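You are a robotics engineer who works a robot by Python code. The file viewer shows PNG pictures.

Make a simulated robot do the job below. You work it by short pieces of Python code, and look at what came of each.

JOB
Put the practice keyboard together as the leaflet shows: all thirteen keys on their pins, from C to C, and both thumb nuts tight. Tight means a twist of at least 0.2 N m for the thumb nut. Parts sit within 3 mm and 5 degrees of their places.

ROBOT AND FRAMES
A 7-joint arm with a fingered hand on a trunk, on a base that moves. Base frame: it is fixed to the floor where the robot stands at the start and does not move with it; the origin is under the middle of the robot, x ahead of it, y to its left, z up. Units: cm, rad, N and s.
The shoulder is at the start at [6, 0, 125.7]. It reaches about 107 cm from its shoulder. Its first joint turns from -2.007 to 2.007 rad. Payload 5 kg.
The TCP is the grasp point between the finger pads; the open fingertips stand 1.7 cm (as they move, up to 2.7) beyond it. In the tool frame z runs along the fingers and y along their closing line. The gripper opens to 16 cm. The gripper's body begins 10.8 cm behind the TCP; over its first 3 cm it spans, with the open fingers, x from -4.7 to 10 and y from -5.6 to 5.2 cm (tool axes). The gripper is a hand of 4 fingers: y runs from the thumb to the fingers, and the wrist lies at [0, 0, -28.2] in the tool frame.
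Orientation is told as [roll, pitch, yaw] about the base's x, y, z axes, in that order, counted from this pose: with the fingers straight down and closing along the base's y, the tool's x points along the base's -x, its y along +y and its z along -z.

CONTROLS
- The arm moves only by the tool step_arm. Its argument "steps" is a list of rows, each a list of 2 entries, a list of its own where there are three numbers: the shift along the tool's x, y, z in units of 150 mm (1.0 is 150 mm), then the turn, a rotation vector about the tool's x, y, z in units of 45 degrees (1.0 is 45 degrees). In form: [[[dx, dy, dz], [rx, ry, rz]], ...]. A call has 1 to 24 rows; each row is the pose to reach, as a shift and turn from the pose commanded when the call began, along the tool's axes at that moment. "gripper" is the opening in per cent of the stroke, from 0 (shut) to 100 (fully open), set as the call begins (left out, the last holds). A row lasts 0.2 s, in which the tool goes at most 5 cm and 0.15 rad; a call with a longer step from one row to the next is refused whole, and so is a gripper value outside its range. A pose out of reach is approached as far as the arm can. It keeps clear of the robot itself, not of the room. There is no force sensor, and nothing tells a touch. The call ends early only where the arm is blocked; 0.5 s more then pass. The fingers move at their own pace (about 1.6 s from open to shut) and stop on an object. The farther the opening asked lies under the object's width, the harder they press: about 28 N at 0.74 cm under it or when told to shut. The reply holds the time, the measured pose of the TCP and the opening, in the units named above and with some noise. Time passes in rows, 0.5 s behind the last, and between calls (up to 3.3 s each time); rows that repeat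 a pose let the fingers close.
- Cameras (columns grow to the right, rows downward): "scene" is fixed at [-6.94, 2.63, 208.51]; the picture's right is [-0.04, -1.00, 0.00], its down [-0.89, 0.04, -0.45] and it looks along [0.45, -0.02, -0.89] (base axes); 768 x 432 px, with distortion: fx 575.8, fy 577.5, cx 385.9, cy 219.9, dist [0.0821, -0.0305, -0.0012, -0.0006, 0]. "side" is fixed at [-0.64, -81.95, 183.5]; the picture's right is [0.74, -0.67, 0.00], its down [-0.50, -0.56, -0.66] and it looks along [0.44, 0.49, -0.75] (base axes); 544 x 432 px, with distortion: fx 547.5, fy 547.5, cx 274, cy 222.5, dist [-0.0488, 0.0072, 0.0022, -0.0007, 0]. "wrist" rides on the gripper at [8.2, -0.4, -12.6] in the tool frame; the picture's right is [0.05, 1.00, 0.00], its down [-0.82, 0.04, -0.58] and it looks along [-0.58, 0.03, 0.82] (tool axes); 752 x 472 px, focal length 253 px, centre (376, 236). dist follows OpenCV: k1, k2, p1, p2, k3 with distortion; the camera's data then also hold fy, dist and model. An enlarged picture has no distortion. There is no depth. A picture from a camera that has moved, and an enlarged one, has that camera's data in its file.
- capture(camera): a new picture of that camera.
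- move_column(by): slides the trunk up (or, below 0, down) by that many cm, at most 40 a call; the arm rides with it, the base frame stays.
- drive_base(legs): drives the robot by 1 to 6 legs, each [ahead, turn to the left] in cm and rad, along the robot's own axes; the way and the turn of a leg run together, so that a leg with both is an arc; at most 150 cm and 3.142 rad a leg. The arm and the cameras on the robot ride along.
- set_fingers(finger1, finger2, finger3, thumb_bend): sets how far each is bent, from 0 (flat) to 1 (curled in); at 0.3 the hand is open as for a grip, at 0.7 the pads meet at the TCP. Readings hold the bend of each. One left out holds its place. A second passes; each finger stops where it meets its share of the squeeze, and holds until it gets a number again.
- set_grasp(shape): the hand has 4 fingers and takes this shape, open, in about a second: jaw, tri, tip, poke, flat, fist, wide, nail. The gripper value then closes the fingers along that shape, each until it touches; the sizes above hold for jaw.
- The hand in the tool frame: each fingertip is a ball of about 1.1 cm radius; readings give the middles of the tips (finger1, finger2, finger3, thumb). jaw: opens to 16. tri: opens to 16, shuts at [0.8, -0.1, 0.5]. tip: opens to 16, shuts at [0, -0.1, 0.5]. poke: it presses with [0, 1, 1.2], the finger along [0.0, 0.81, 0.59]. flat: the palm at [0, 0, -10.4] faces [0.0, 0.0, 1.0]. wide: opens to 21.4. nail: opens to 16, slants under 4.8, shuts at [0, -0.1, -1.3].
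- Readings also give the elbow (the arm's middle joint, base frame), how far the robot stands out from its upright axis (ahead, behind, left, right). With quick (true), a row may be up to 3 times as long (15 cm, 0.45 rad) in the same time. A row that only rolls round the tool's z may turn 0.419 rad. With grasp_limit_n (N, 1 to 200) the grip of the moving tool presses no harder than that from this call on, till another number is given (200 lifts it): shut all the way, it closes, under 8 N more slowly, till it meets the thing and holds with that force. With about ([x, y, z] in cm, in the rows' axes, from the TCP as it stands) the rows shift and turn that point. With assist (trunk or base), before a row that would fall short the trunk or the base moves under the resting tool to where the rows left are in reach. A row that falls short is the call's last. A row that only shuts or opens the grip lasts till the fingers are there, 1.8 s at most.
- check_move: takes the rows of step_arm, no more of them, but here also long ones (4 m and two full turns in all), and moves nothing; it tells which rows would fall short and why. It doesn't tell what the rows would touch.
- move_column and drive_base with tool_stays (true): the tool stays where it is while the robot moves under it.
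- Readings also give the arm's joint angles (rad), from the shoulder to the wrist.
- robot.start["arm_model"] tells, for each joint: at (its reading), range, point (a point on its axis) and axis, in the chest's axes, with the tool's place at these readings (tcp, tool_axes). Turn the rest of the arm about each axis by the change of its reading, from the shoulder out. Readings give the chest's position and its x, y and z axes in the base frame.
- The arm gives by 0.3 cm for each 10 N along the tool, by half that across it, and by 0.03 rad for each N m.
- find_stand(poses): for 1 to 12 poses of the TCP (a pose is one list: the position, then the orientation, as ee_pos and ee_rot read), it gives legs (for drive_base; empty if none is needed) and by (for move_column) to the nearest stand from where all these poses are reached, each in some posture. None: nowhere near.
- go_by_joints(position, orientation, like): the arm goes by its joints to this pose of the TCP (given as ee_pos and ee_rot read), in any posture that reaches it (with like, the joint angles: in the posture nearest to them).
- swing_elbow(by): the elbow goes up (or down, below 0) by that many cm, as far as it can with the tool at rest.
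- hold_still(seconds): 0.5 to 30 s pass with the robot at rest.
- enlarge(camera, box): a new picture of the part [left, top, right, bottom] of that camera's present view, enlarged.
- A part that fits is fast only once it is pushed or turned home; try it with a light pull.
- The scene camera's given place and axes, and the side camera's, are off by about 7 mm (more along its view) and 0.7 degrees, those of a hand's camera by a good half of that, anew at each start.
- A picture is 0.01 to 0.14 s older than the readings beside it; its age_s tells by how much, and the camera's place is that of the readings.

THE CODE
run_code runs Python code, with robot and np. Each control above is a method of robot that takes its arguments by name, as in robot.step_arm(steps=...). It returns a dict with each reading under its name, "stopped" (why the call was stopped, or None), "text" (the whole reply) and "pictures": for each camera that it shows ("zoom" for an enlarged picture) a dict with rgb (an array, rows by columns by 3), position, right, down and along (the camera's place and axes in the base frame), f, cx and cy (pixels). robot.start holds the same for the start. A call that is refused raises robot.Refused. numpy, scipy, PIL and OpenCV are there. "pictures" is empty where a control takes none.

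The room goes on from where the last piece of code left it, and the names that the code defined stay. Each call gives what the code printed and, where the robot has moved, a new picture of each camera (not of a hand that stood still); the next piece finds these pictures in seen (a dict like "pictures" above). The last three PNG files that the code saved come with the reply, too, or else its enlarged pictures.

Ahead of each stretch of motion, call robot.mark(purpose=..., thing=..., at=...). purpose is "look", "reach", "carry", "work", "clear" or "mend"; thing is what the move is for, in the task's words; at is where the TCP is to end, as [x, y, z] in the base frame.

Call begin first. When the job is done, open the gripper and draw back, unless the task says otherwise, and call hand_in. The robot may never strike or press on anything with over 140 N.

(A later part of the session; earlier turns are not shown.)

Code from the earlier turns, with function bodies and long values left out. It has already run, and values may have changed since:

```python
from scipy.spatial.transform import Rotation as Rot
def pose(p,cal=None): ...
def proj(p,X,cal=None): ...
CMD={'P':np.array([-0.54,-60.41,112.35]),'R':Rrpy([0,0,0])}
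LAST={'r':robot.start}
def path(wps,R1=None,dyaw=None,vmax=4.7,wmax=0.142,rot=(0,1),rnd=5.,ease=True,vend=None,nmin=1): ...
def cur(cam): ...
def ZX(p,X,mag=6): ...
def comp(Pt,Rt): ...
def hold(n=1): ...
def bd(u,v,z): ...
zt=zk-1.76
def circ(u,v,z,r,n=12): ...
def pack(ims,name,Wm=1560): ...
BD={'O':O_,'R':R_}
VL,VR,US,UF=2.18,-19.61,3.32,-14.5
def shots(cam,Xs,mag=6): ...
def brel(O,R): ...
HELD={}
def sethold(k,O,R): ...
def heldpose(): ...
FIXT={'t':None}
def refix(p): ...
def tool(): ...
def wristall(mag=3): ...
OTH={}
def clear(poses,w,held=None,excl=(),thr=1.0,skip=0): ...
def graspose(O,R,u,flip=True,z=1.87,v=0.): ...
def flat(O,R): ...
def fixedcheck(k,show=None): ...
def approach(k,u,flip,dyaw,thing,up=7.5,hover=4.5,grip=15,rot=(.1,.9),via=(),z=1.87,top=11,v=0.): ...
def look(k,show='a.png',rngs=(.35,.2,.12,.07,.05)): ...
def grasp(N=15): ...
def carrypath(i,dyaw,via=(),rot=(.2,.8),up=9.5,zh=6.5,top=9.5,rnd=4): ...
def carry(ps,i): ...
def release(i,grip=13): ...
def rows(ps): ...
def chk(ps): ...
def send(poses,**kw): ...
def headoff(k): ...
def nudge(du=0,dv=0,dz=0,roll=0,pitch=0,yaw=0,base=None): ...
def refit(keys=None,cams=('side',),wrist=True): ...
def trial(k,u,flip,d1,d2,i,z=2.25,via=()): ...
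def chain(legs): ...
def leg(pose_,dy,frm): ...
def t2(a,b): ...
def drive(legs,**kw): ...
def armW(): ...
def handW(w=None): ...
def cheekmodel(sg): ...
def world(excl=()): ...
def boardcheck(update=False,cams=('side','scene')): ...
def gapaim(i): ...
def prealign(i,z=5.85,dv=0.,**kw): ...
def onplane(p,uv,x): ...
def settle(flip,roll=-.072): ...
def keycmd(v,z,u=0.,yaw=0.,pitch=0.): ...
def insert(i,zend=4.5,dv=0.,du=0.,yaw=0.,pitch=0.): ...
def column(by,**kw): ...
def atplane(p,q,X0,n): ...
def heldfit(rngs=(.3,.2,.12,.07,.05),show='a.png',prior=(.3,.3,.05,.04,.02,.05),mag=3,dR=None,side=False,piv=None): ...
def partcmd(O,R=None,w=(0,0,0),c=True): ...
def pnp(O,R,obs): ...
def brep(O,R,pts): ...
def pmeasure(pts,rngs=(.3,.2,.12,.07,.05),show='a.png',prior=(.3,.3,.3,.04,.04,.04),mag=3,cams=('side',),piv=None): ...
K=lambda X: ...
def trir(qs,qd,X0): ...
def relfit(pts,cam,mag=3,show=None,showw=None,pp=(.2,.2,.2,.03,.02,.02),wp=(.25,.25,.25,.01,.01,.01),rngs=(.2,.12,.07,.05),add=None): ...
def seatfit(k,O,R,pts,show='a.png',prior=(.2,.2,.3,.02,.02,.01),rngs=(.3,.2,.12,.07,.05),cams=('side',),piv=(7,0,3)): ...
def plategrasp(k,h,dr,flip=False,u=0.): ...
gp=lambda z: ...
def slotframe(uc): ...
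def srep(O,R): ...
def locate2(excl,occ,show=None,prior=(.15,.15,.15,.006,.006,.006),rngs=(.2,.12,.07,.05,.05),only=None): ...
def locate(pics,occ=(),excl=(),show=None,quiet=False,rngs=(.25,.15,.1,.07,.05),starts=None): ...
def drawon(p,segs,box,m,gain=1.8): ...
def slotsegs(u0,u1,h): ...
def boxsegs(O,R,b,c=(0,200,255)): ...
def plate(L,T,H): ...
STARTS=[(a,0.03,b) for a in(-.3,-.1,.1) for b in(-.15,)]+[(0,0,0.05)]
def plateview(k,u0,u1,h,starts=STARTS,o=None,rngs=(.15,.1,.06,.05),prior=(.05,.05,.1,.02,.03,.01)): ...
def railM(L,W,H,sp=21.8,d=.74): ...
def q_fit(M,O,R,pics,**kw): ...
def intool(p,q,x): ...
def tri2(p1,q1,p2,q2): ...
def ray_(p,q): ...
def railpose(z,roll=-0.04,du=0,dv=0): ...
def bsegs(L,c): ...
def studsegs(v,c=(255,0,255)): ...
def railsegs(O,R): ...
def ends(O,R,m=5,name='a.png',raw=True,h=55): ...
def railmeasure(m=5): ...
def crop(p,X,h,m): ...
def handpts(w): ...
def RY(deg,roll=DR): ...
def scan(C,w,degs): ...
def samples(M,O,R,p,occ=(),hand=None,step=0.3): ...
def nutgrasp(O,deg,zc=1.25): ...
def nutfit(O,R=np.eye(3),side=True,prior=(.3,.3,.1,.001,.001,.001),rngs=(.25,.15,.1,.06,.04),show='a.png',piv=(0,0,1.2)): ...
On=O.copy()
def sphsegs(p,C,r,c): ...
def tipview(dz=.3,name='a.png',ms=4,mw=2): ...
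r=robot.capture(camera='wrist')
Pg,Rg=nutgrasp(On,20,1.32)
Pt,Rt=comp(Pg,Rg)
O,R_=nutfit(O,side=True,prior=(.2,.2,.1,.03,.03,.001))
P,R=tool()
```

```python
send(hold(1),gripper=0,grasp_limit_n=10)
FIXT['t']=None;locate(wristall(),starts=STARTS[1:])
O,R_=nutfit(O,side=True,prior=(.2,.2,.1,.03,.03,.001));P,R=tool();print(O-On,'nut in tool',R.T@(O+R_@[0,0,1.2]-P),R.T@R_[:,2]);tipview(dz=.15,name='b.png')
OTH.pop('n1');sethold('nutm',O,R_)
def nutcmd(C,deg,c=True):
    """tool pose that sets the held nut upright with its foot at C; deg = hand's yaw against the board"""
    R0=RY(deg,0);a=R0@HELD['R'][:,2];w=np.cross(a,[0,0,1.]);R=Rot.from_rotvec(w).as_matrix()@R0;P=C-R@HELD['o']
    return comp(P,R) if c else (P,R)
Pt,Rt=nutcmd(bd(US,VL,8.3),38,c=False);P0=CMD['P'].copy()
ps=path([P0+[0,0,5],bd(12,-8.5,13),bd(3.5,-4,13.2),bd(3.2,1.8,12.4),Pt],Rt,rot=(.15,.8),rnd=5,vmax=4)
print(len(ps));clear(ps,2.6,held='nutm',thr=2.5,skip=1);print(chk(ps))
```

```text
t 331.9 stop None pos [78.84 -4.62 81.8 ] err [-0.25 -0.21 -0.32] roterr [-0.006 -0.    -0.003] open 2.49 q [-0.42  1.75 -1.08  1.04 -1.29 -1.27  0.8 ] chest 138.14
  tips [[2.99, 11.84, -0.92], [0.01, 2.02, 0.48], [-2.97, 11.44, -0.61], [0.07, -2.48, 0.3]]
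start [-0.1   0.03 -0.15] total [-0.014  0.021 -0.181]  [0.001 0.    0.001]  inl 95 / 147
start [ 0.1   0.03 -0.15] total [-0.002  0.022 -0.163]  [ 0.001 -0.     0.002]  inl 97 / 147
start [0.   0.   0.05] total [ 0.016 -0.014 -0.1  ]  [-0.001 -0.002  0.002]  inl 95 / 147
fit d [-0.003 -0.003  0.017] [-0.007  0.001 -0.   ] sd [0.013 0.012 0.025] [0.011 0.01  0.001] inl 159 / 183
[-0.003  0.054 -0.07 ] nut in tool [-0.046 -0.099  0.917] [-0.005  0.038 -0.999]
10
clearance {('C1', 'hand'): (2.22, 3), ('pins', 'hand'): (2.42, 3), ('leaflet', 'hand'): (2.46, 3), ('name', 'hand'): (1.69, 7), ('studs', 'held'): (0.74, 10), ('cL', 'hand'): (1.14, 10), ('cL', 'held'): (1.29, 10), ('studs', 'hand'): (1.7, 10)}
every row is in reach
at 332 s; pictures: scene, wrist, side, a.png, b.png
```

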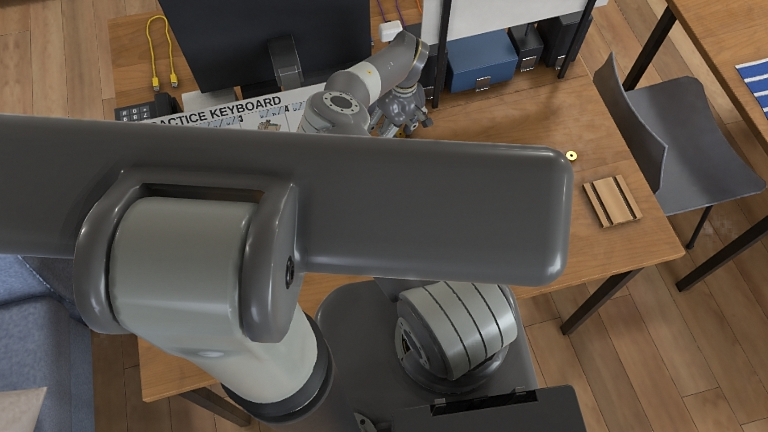

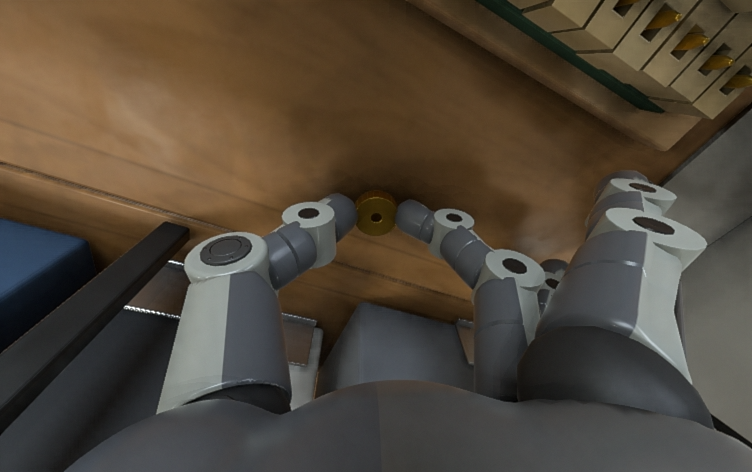

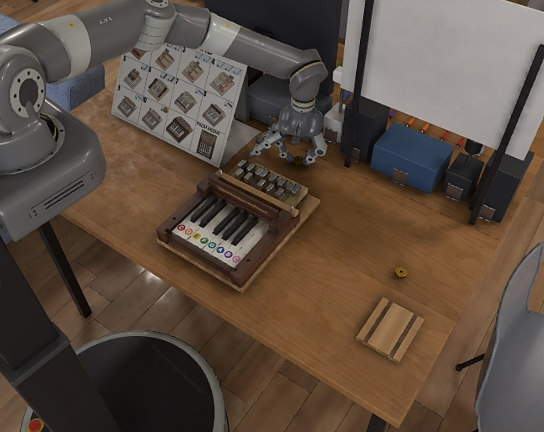

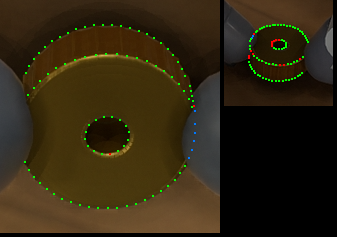

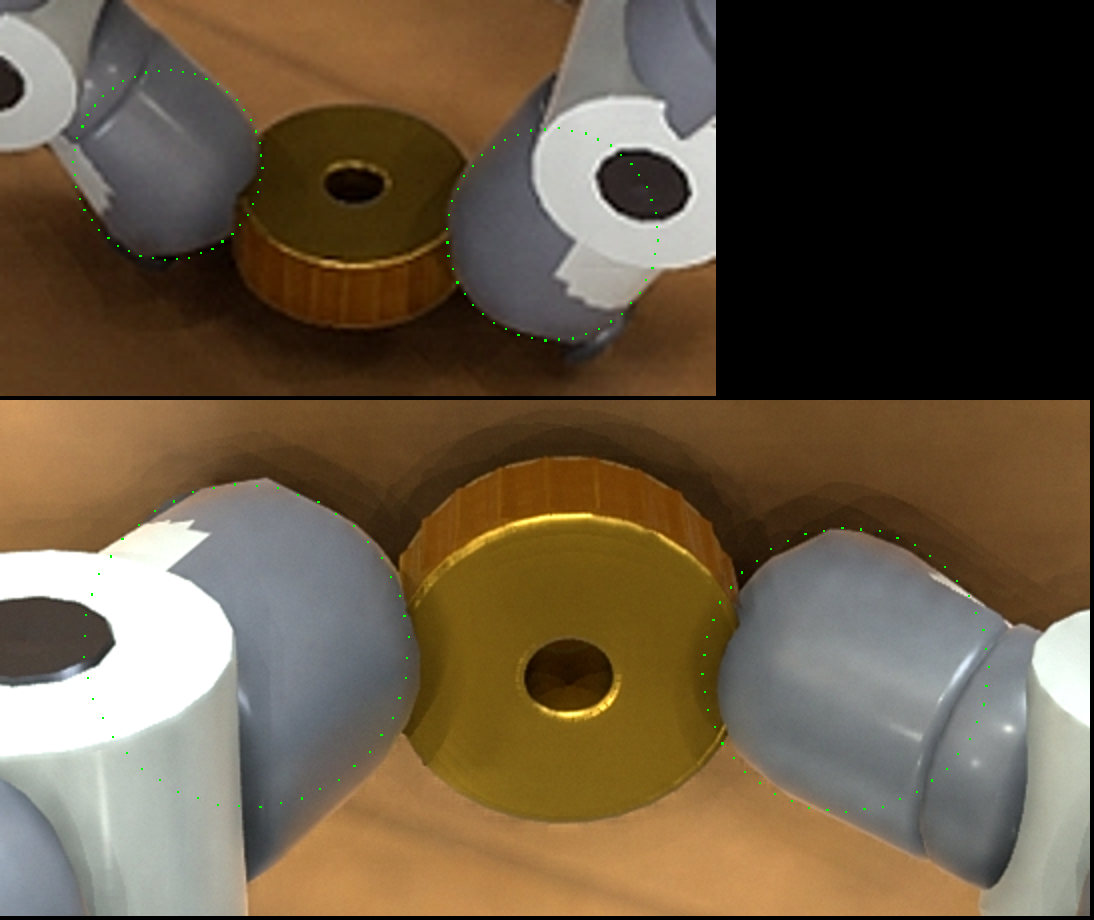

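```python
robot.mark(purpose='carry',thing='thumb nut',at=list(map(float,Pt)))
send([(P0+[0,0,.7],CMD['R']),(P0+[0,0,1.6],CMD['R'])])
def nutheld(side=True,loc=True,show='a.png',prior=(.15,.15,.2,.08,.08,.001),rngs=(.25,.15,.1,.06,.04)):
    FIXT['t']=None
    if loc: locate(wristall(),starts=STARTS[1:])
    O,R_=heldpose();O,R_=nutfit(O,R_,side=side,prior=prior,show=show,rngs=rngs);sethold('nutm',O,R_)
    print(' in tool',(HELD['o']+HELD['R']@[0,0,1.2]).round(3),HELD['R'][:,2].round(3),' foot',brel(O,R_)[0].round(3),'axis',(BD['R'].T@R_[:,2]).round(3));return O,R_
O,R_=nutheld();tipview(dz=.15,name='b.png')
```

```text
t 332.8 stop None pos [78.91 -4.65 83.54] err [-0.18 -0.25 -0.18] roterr [-0.003  0.001 -0.003] open 2.49 q [-0.44  1.72 -1.07  1.08 -1.3  -1.29  0.79] chest 138.14
  tips [[3.05, 9.9, 0.28], [0.03, 1.97, 0.6], [-2.98, 9.98, 0.11], [0.07, -2.48, 0.3]]
start [-0.1   0.03 -0.15] total [ 0.055 -0.003 -0.117]  [0.003 0.    0.002]  inl 105 / 174
start [ 0.1   0.03 -0.15] total [ 0.067 -0.009 -0.101]  [0.002 0.001 0.003]  inl 105 / 174
start [0.   0.   0.05] total [ 0.076 -0.037 -0.045]  [ 0.    -0.001  0.003]  inl 108 / 173
fit d [-0.012 -0.015  0.037] [-0.014 -0.005 -0.   ] sd [0.013 0.012 0.025] [0.011 0.01  0.001] inl 153 / 186
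 in tool [-0.028 -0.104  0.879] [-0.009  0.053 -0.999]  foot [23.149 -8.544  1.593] axis [0.002 0.018 1.   ]
at 333 s; pictures: scene, wrist, side, a.png, b.png
```

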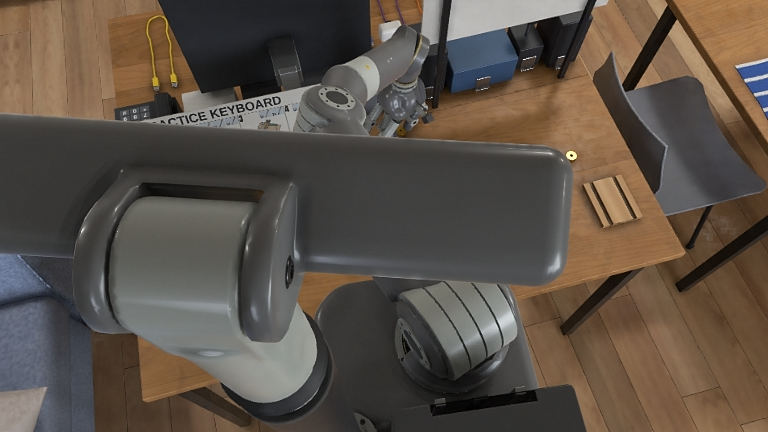

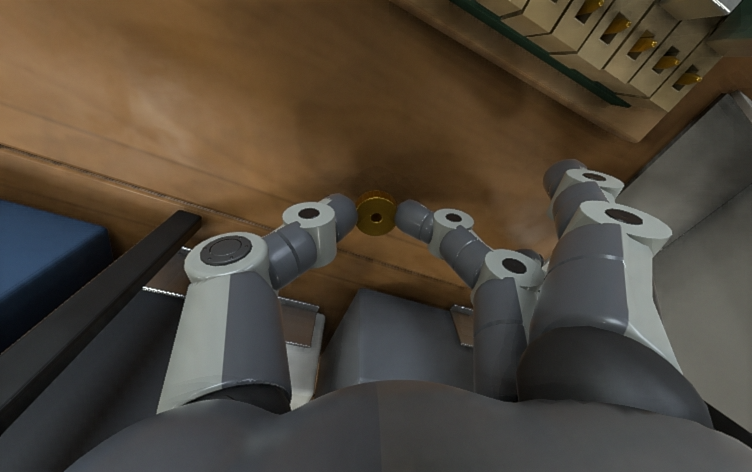

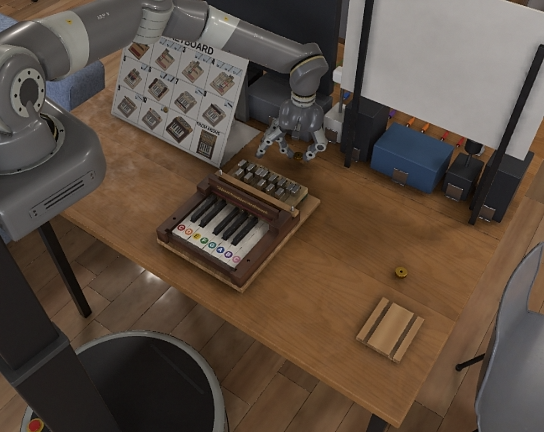

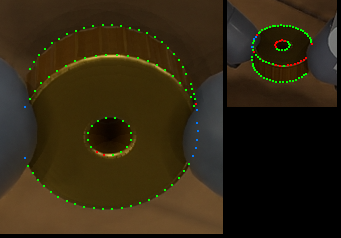

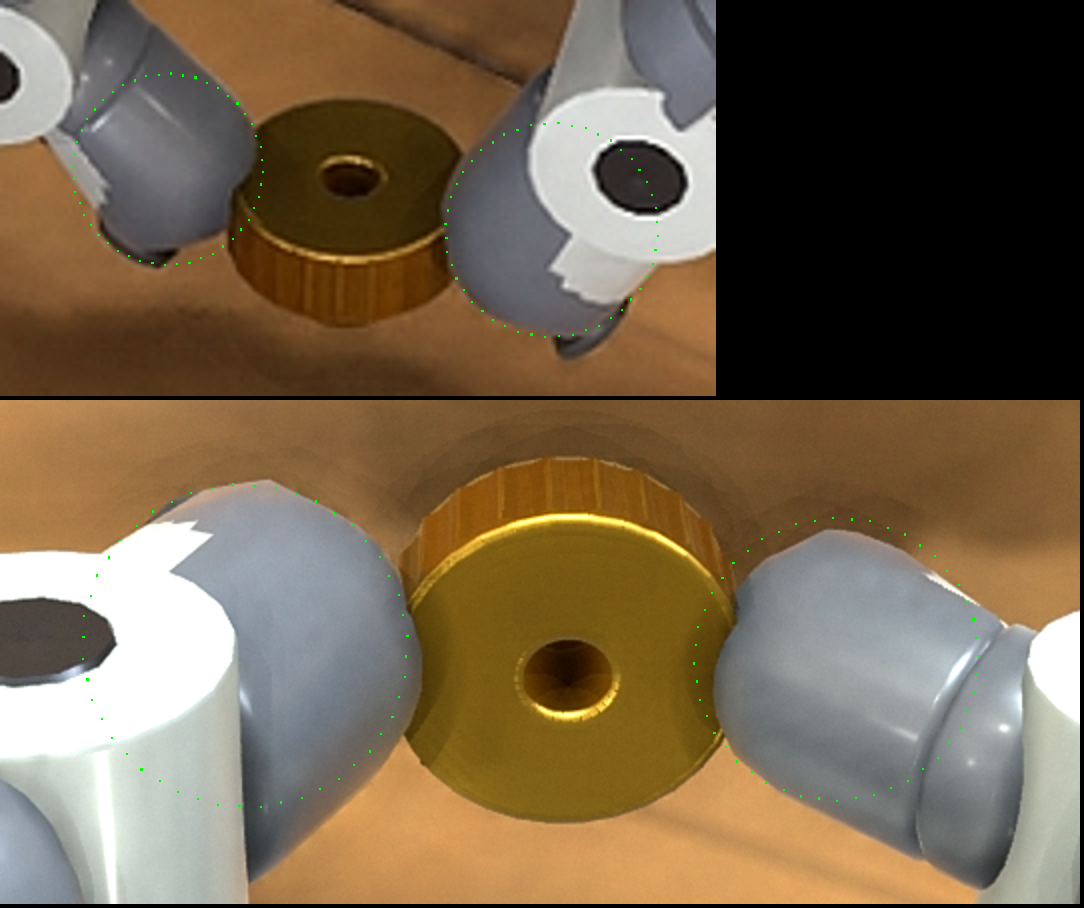

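```python
Pt,Rt=nutcmd(bd(US,VL,8.25),38,c=False);Pt=Pt+[.1,.05,.08];P0=CMD['P'].copy()
ps=path([P0+[0,0,4],bd(12,-8.5,13),bd(3.5,-4,13.2),bd(3.2,1.8,12.4),Pt],Rt,rot=(.12,.8),rnd=5,vmax=3.6)
clear(ps,2.6,held='nutm',thr=2.,skip=1);send(ps)
O,R_=nutheld()
def nutview(v,O,R_,name='b.png'):
    ims=[];S=studsegs(v)+[(O+R_@np.array(a),O+R_@np.array(b),(0,255,0)) for a,b in circ(0,0,1.72,.33)+circ(0,0,0,.33)+circ(0,0,1.72,1.35,24)+circ(0,0,.67,1.35,24)]
    for cam,m in(('side',4),('wrist',2)):
        X=bd(US,v,7.9);p=ZX(cur(cam),X,6 if cam=='side' else 4);p=refix(p) if cam=='wrist' else p
        c=proj(p,X[None])[0];h=3.0*p['f']/np.linalg.norm(X-pose(p)[0]);box=[c[0]-h,c[1]-h,c[0]+h,c[1]+h]
        ims.append((drawon(p,S,box,m),drawon(p,[],box,m)))
    pack([i[0] for i in ims]+[i[1] for i in ims],name,1450)
nutview(VL,O,R_)
```

```text
clearance {('name', 'hand'): (1.81, 7), ('studs', 'held'): (0.75, 10), ('cL', 'hand'): (1.22, 10), ('cL', 'held'): (1.4, 10), ('studs', 'hand'): (1.7, 10)}
t 335.2 stop None pos [56.87  1.09 90.03] err [-0.31 -0.23 -0.3 ] roterr [-0.003  0.006  0.   ] open 2.49 q [-0.95  1.48 -1.02  1.99 -1.07 -1.28  0.09] chest 137.55
  tips [[2.94, 9.53, 0.45], [0.03, 1.97, 0.6], [-2.97, 9.61, 0.39], [0.07, -2.48, 0.3]]
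start [-0.1   0.03 -0.15] total [-0.103  0.082 -0.088]  [-0.001 -0.     0.001]  inl 687 / 1055
start [ 0.1   0.03 -0.15] total [-0.097  0.084 -0.092]  [-0.002  0.001  0.001]  inl 687 / 1056
start [0.   0.   0.05] total [-0.108  0.078 -0.08 ]  [-0.001 -0.001  0.   ]  inl 677 / 1056
fit d [ 0.037  0.03  -0.065] [ 0.002 -0.007 -0.   ] sd [0.013 0.013 0.025] [0.012 0.01  0.001] inl 147 / 183
 in tool [-0.075 -0.103  0.945] [-0.001  0.055 -0.998]  foot [3.207 2.009 8.055] axis [-0.001 -0.002  1.   ]
at 335 s; pictures: scene, wrist, side, a.png, b.png
```

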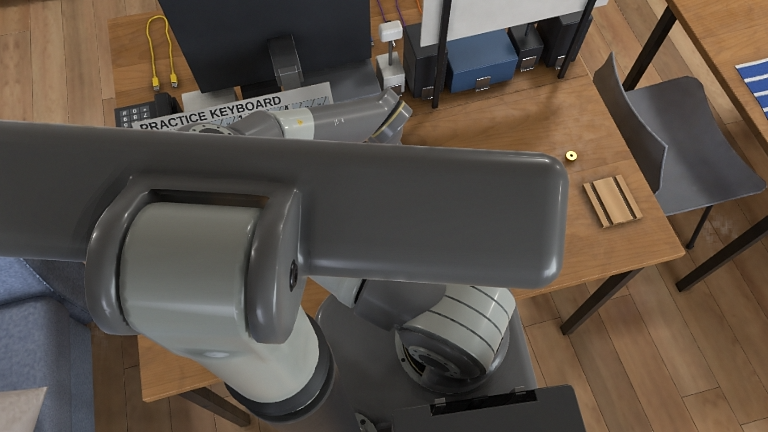

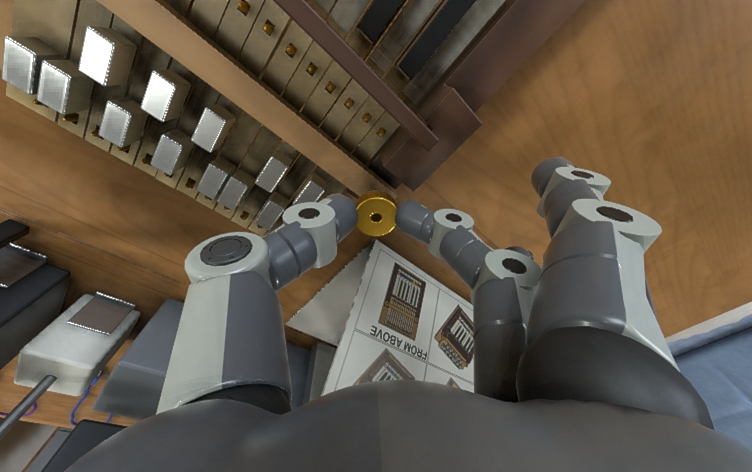

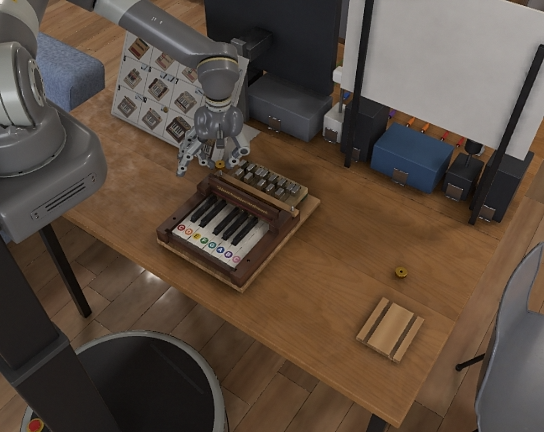

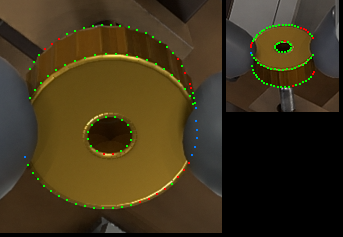

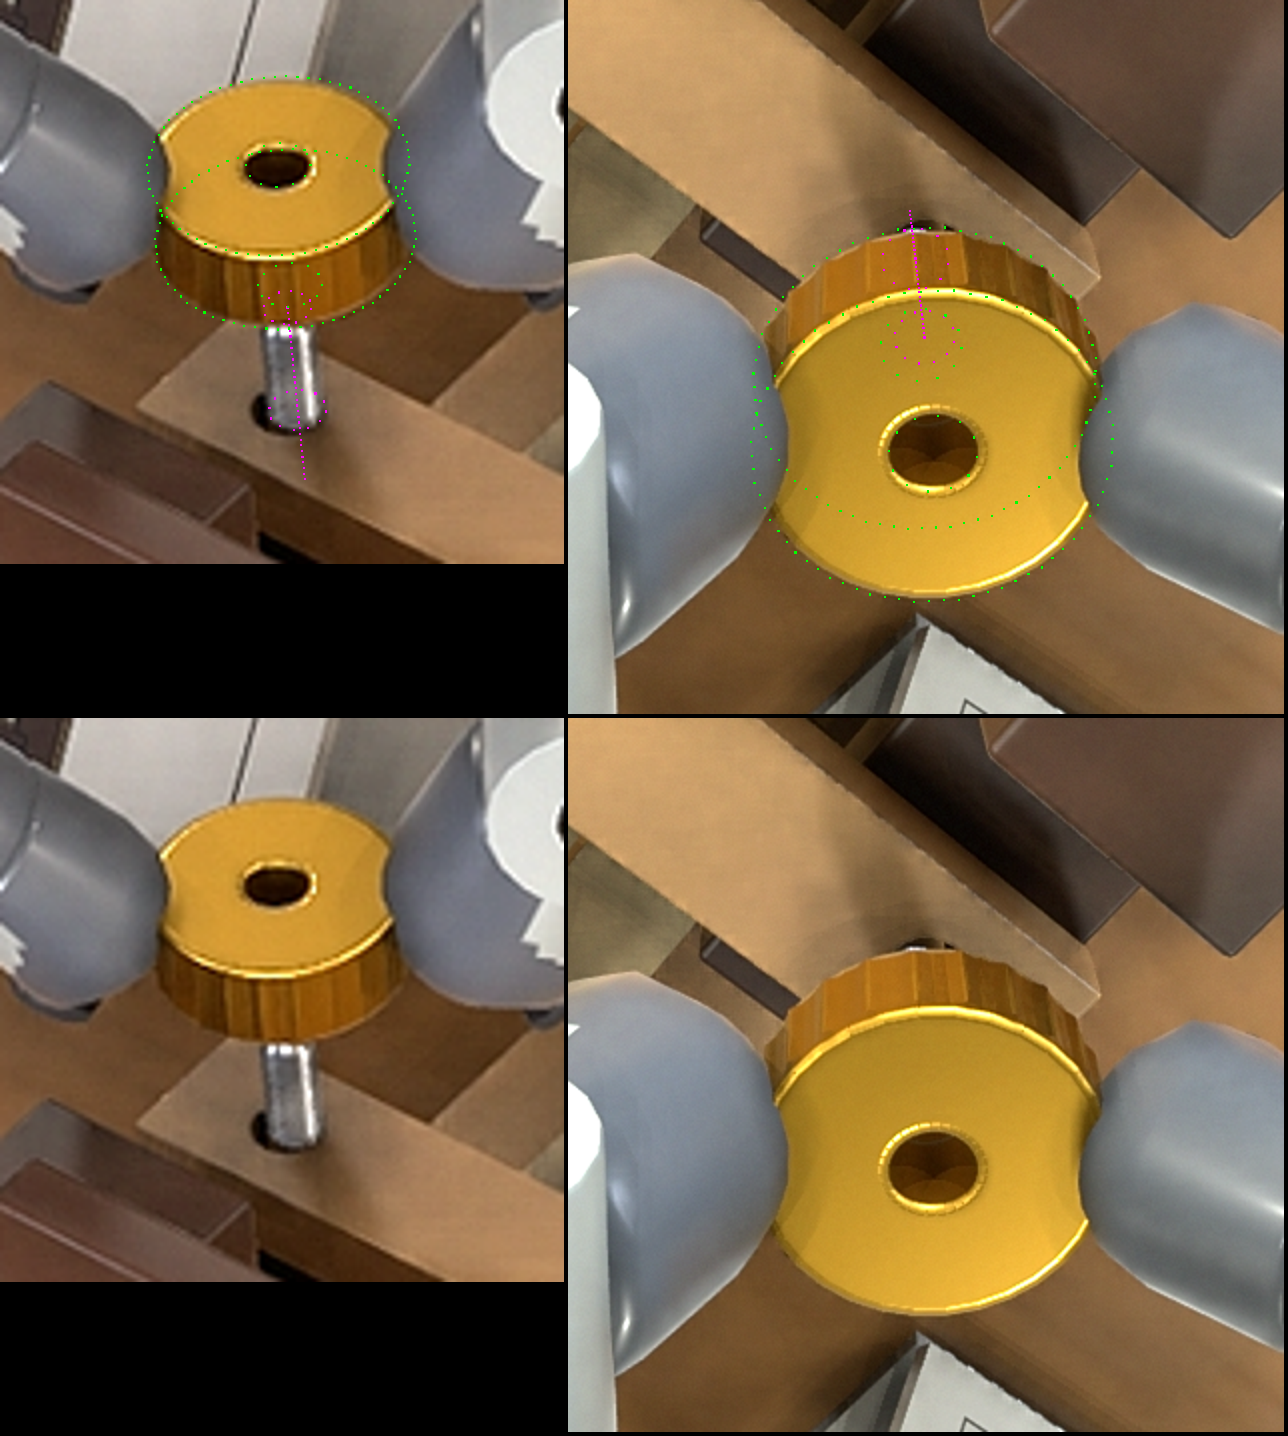

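```python
HELD['o']=np.array([-.05,-.10,.915])-HELD['R']@[0,0,1.2]
SL=np.array([3.305,2.19]);SR=np.array([3.305,-19.59])
Pt,Rt=nutcmd(bd(*SL,7.75),38);send(path([Pt],Rt,nmin=2))
O,R_=nutheld(prior=(.03,.03,.03,.01,.01,.001));nutview(VL,O,R_)
```

```text
t 336.7 stop None pos [57.06  1.43 89.67] err [-0.2  -0.11 -0.32] roterr [-0.001  0.003 -0.003] open 2.49 q [-0.96  1.49 -1.01  1.98 -1.07 -1.27  0.09] chest 137.54
  tips [[2.94, 9.53, 0.45], [0.03, 1.97, 0.6], [-2.97, 9.61, 0.39], [0.07, -2.48, 0.3]]
start [-0.1   0.03 -0.15] total [-0.002  0.127 -0.125]  [ 0.001  0.002 -0.001]  inl 614 / 1012
start [ 0.1   0.03 -0.15] total [ 0.008  0.129 -0.131]  [ 0.     0.004 -0.001]  inl 632 / 1013
start [0.   0.   0.05] total [-0.033  0.153 -0.097]  [-0.004 -0.003 -0.001]  inl 554 / 998
fit d [ 0.013  0.008 -0.013] [ 0.     0.001 -0.   ] sd [0.01  0.01  0.018] [0.008 0.007 0.001] inl 138 / 183
 in tool [-0.065 -0.101  0.928] [-0.002  0.054 -0.999]  foot [3.356 2.239 7.76 ] axis [-0.006  0.     1.   ]
at 337 s; pictures: scene, wrist, side, a.png, b.png
```

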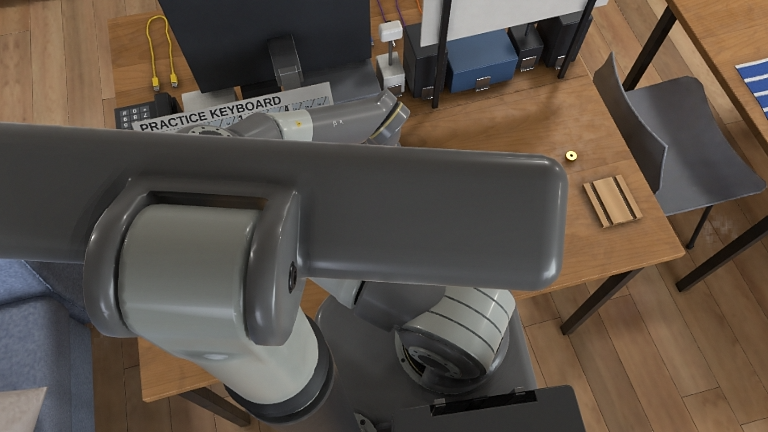

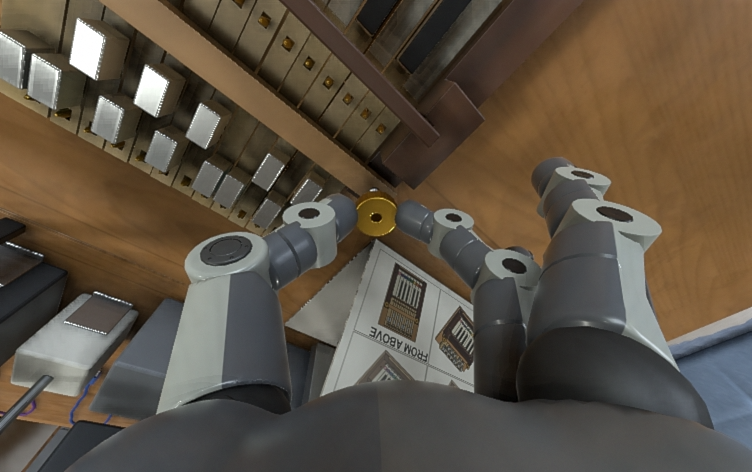

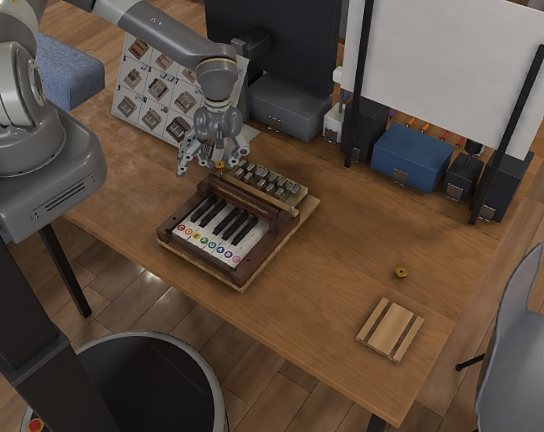

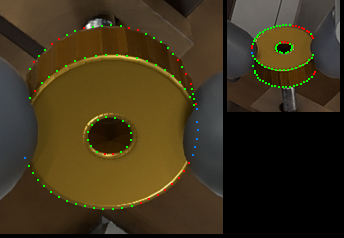

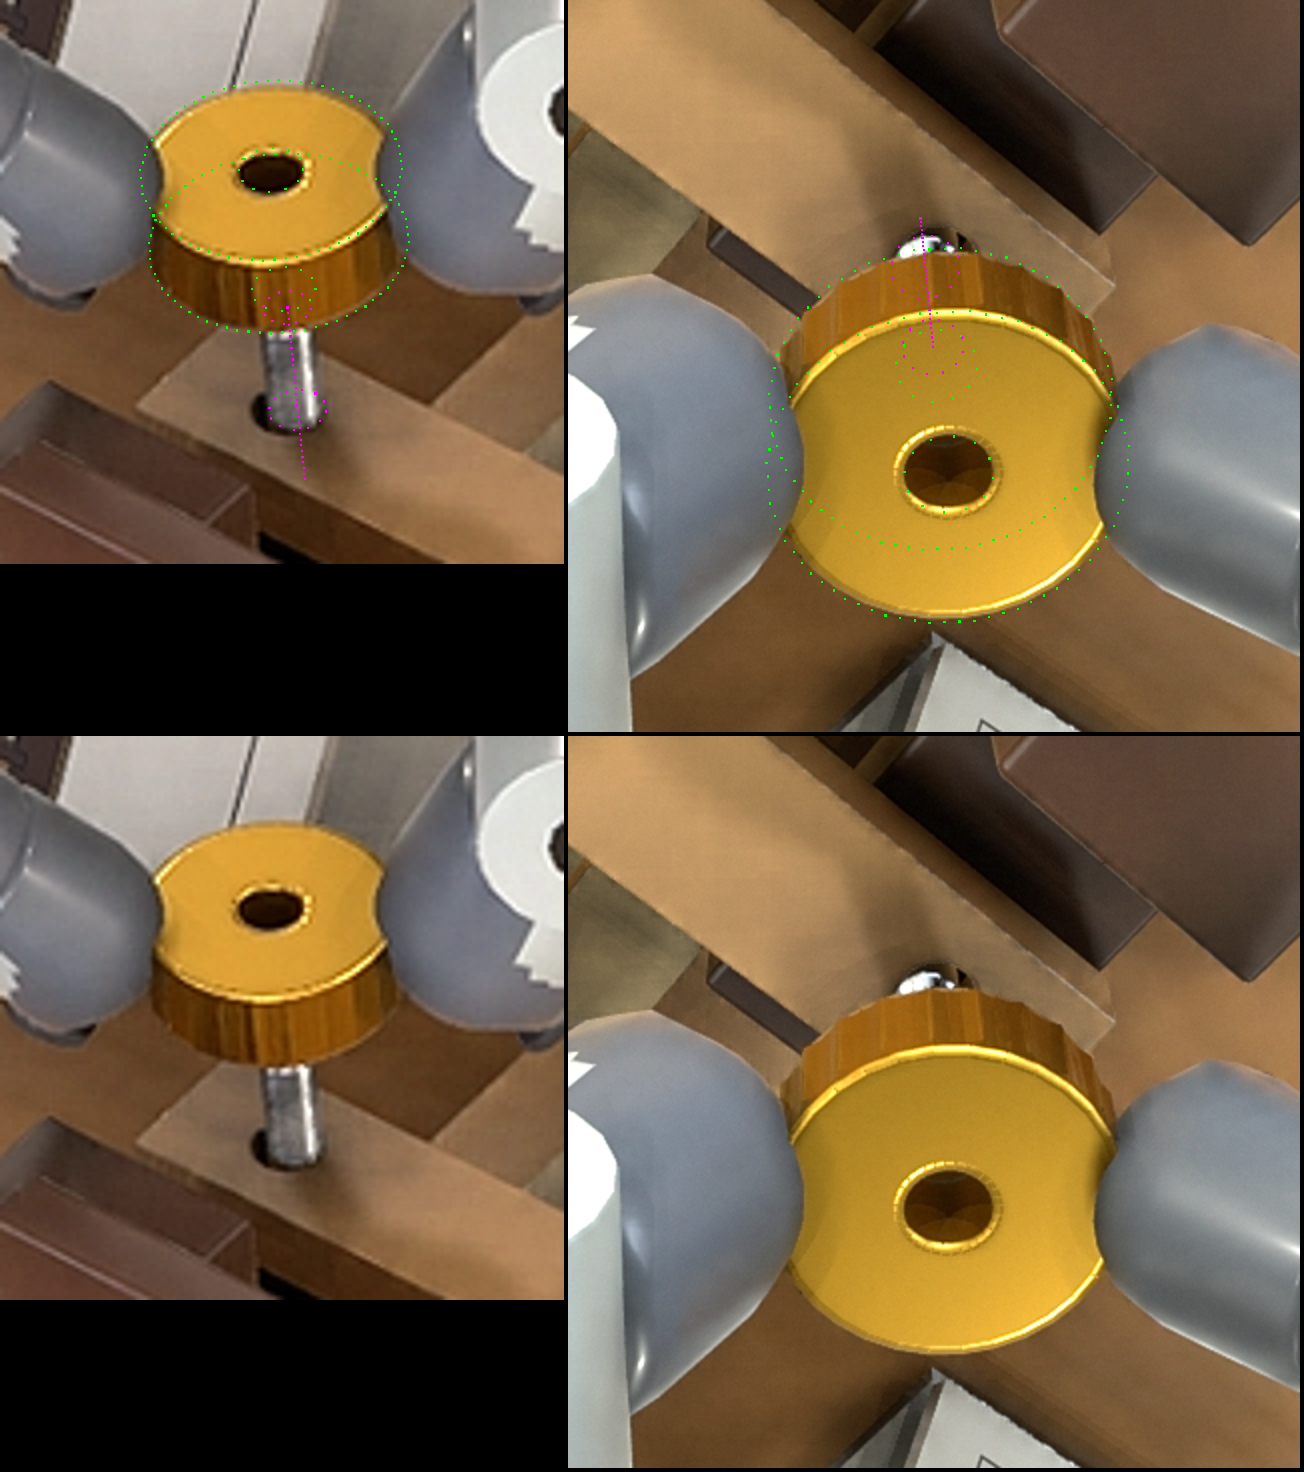

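```python
send([nudge(du=-.04,dv=-.04,dz=-z) for z in(.15,.38,.6)])
O,R_=nutheld(prior=(.1,.1,.1,.06,.06,.001));nutview(VL,O,R_)
```

```text
t 337.6 stop None pos [57.2   1.39 89.21] err [-0.02 -0.1  -0.18] roterr [-0.003  0.003 -0.001] open 2.49 q [-0.96  1.5  -1.01  1.98 -1.07 -1.26  0.09] chest 137.55
  tips [[2.94, 9.53, 0.45], [-0.03, 2.0, 0.45], [-2.97, 9.61, 0.39], [0.07, -2.48, 0.3]]
start [-0.1   0.03 -0.15] total [-0.1    0.018 -0.133]  [-0.001  0.002  0.001]  inl 436 / 965
start [ 0.1   0.03 -0.15] total [ 0.183  0.023 -0.154]  [-0.002  0.003  0.001]  inl 640 / 985
start [0.   0.   0.05] total [ 0.161  0.009 -0.115]  [0.001 0.001 0.001]  inl 602 / 984
fit d [ 0.007  0.001 -0.021] [-0.018  0.021  0.   ] sd [0.013 0.012 0.024] [0.011 0.01  0.001] inl 149 / 183
 in tool [-0.071 -0.105  0.949] [-0.029  0.058 -0.998]  foot [3.3   2.255 7.302] axis [0.013 0.02  1.   ]
at 338 s; pictures: scene, wrist, side, a.png, b.png
```

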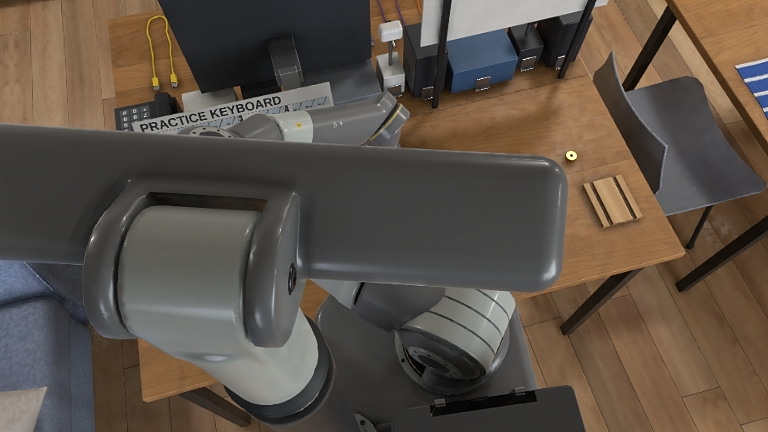

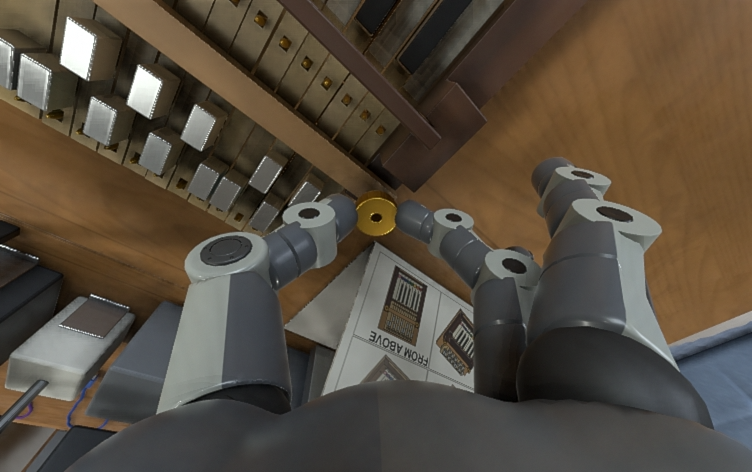

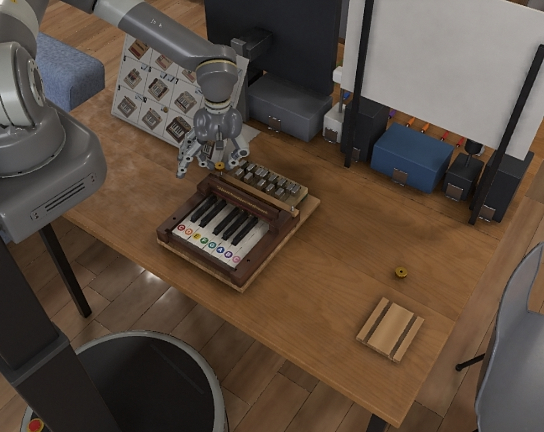

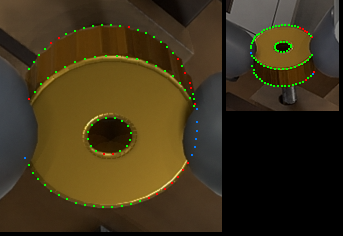

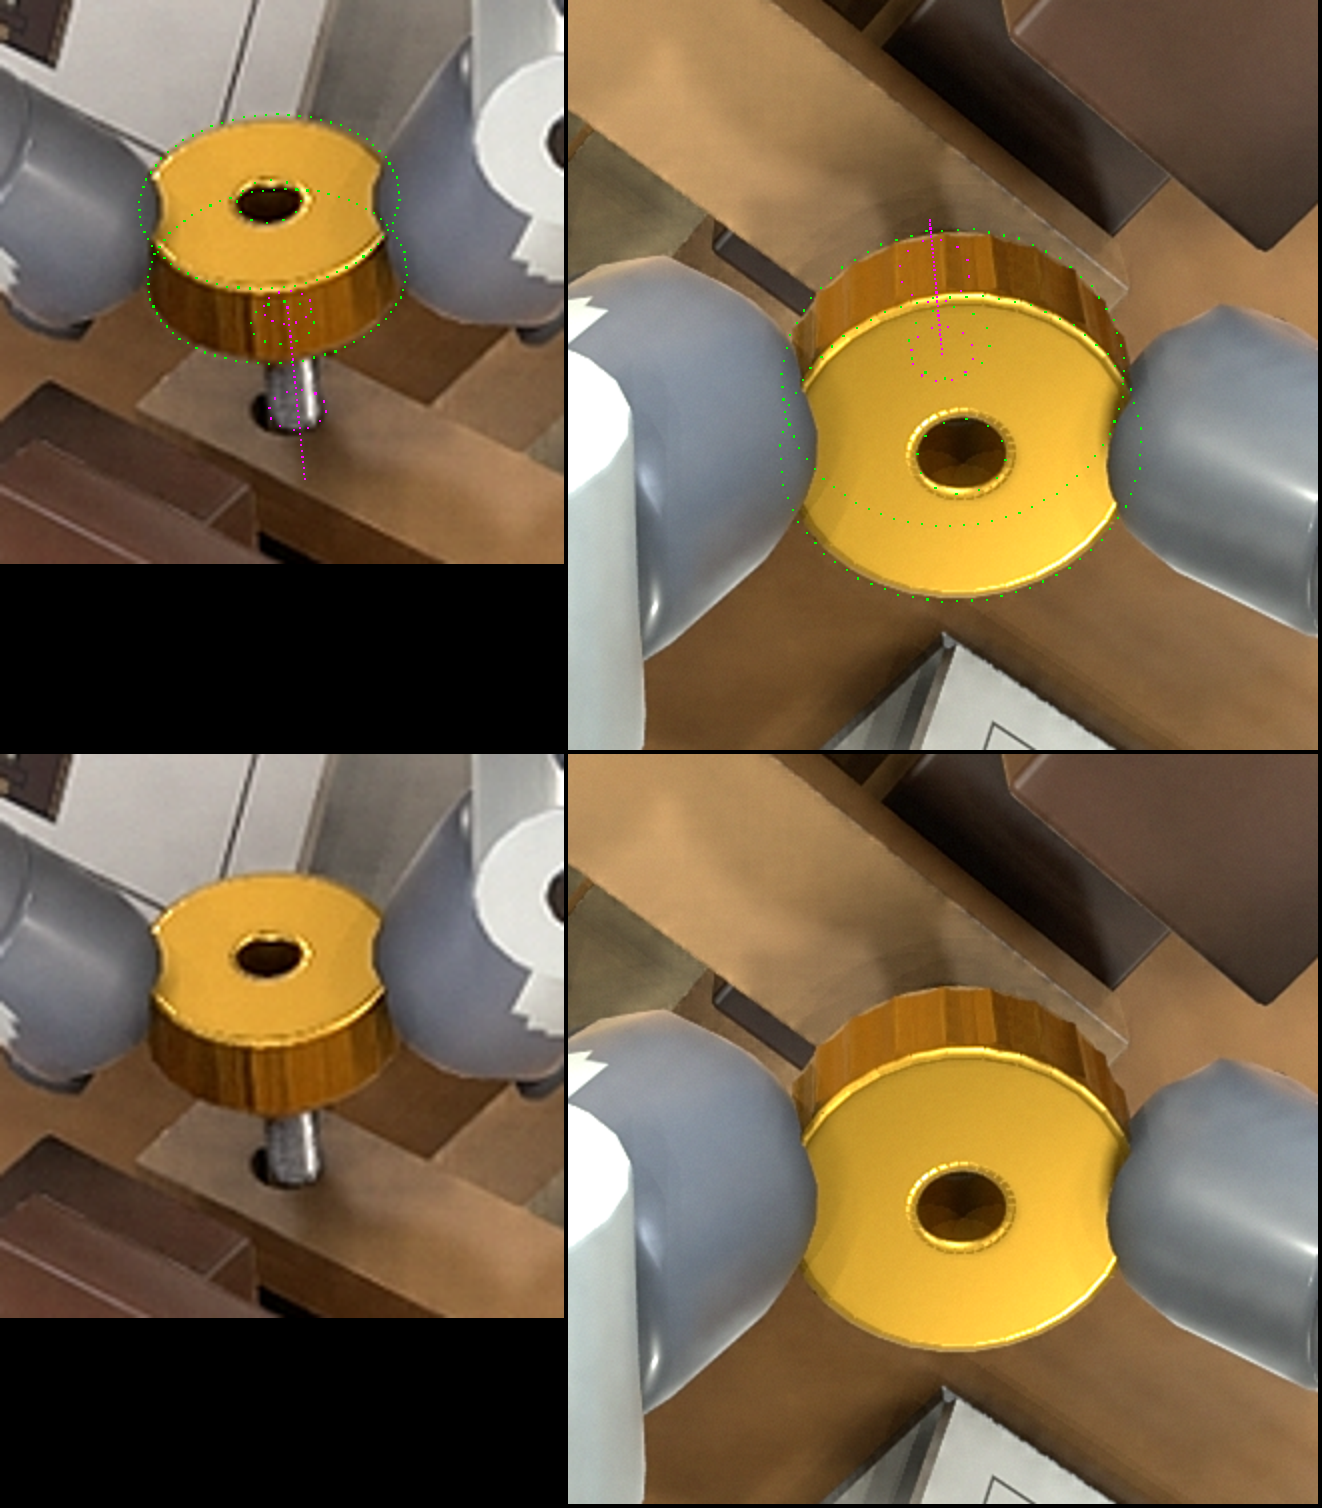

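```python
CT=np.array([-.02,-.14,.9])
def twist(deg,dz=0,du=0,dv=0,step=.14,base=None):
    P,R=base or (CMD['P'],CMD['R']);C=P+R@CT;n=max(1,int(np.ceil(abs(np.radians(deg))/step)));out=[]
    for k in range(1,n+1):
        f=k/n;Rk=Rot.from_euler('z',deg*f,degrees=True).as_matrix()@R;out.append((C+BD['R']@np.array([du*min(1,2*f),dv*min(1,2*f),dz*f])-Rk@CT,Rk))
    return out
robot.mark(purpose='work',thing='thumb nut',at=list(map(float,CMD['P'])))
send(twist(-35,dz=-.1,du=-.01,dv=-.07))
O,R_=nutheld(prior=(.1,.1,.1,.06,.06,.001));nutview(VL,O,R_)
```

```text
t 339.0 stop None pos [57.15  1.5  89.16] err [-0.11  0.03 -0.13] roterr [-0.002  0.002 -0.006] open 2.49 q [-0.91  1.42 -0.94  2.   -1.1  -1.15  0.61] chest 137.32
  tips [[2.94, 9.53, 0.45], [-0.03, 1.95, 0.55], [-2.97, 9.61, 0.39], [0.07, -2.48, 0.3]]
start [-0.1   0.03 -0.15] total [-0.214  0.146 -0.05 ]  [ 0.001  0.004 -0.003]  inl 409 / 968
start [ 0.1   0.03 -0.15] total [ 0.199  0.149 -0.069]  [-0.001  0.004 -0.003]  inl 584 / 909
start [0.   0.   0.05] total [0.129 0.155 0.011]  [-0.    -0.005 -0.002]  inl 550 / 945
fit d [-0.018 -0.01   0.046] [ 0.02  -0.011  0.   ] sd [0.011 0.012 0.023] [0.011 0.011 0.001] inl 140 / 180
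 in tool [-0.052 -0.1    0.903] [-0.009  0.048 -0.999]  foot [3.242 2.213 7.215] axis [ 0.    -0.003  1.   ]
at 339 s; pictures: scene, wrist, side, a.png, b.png
```

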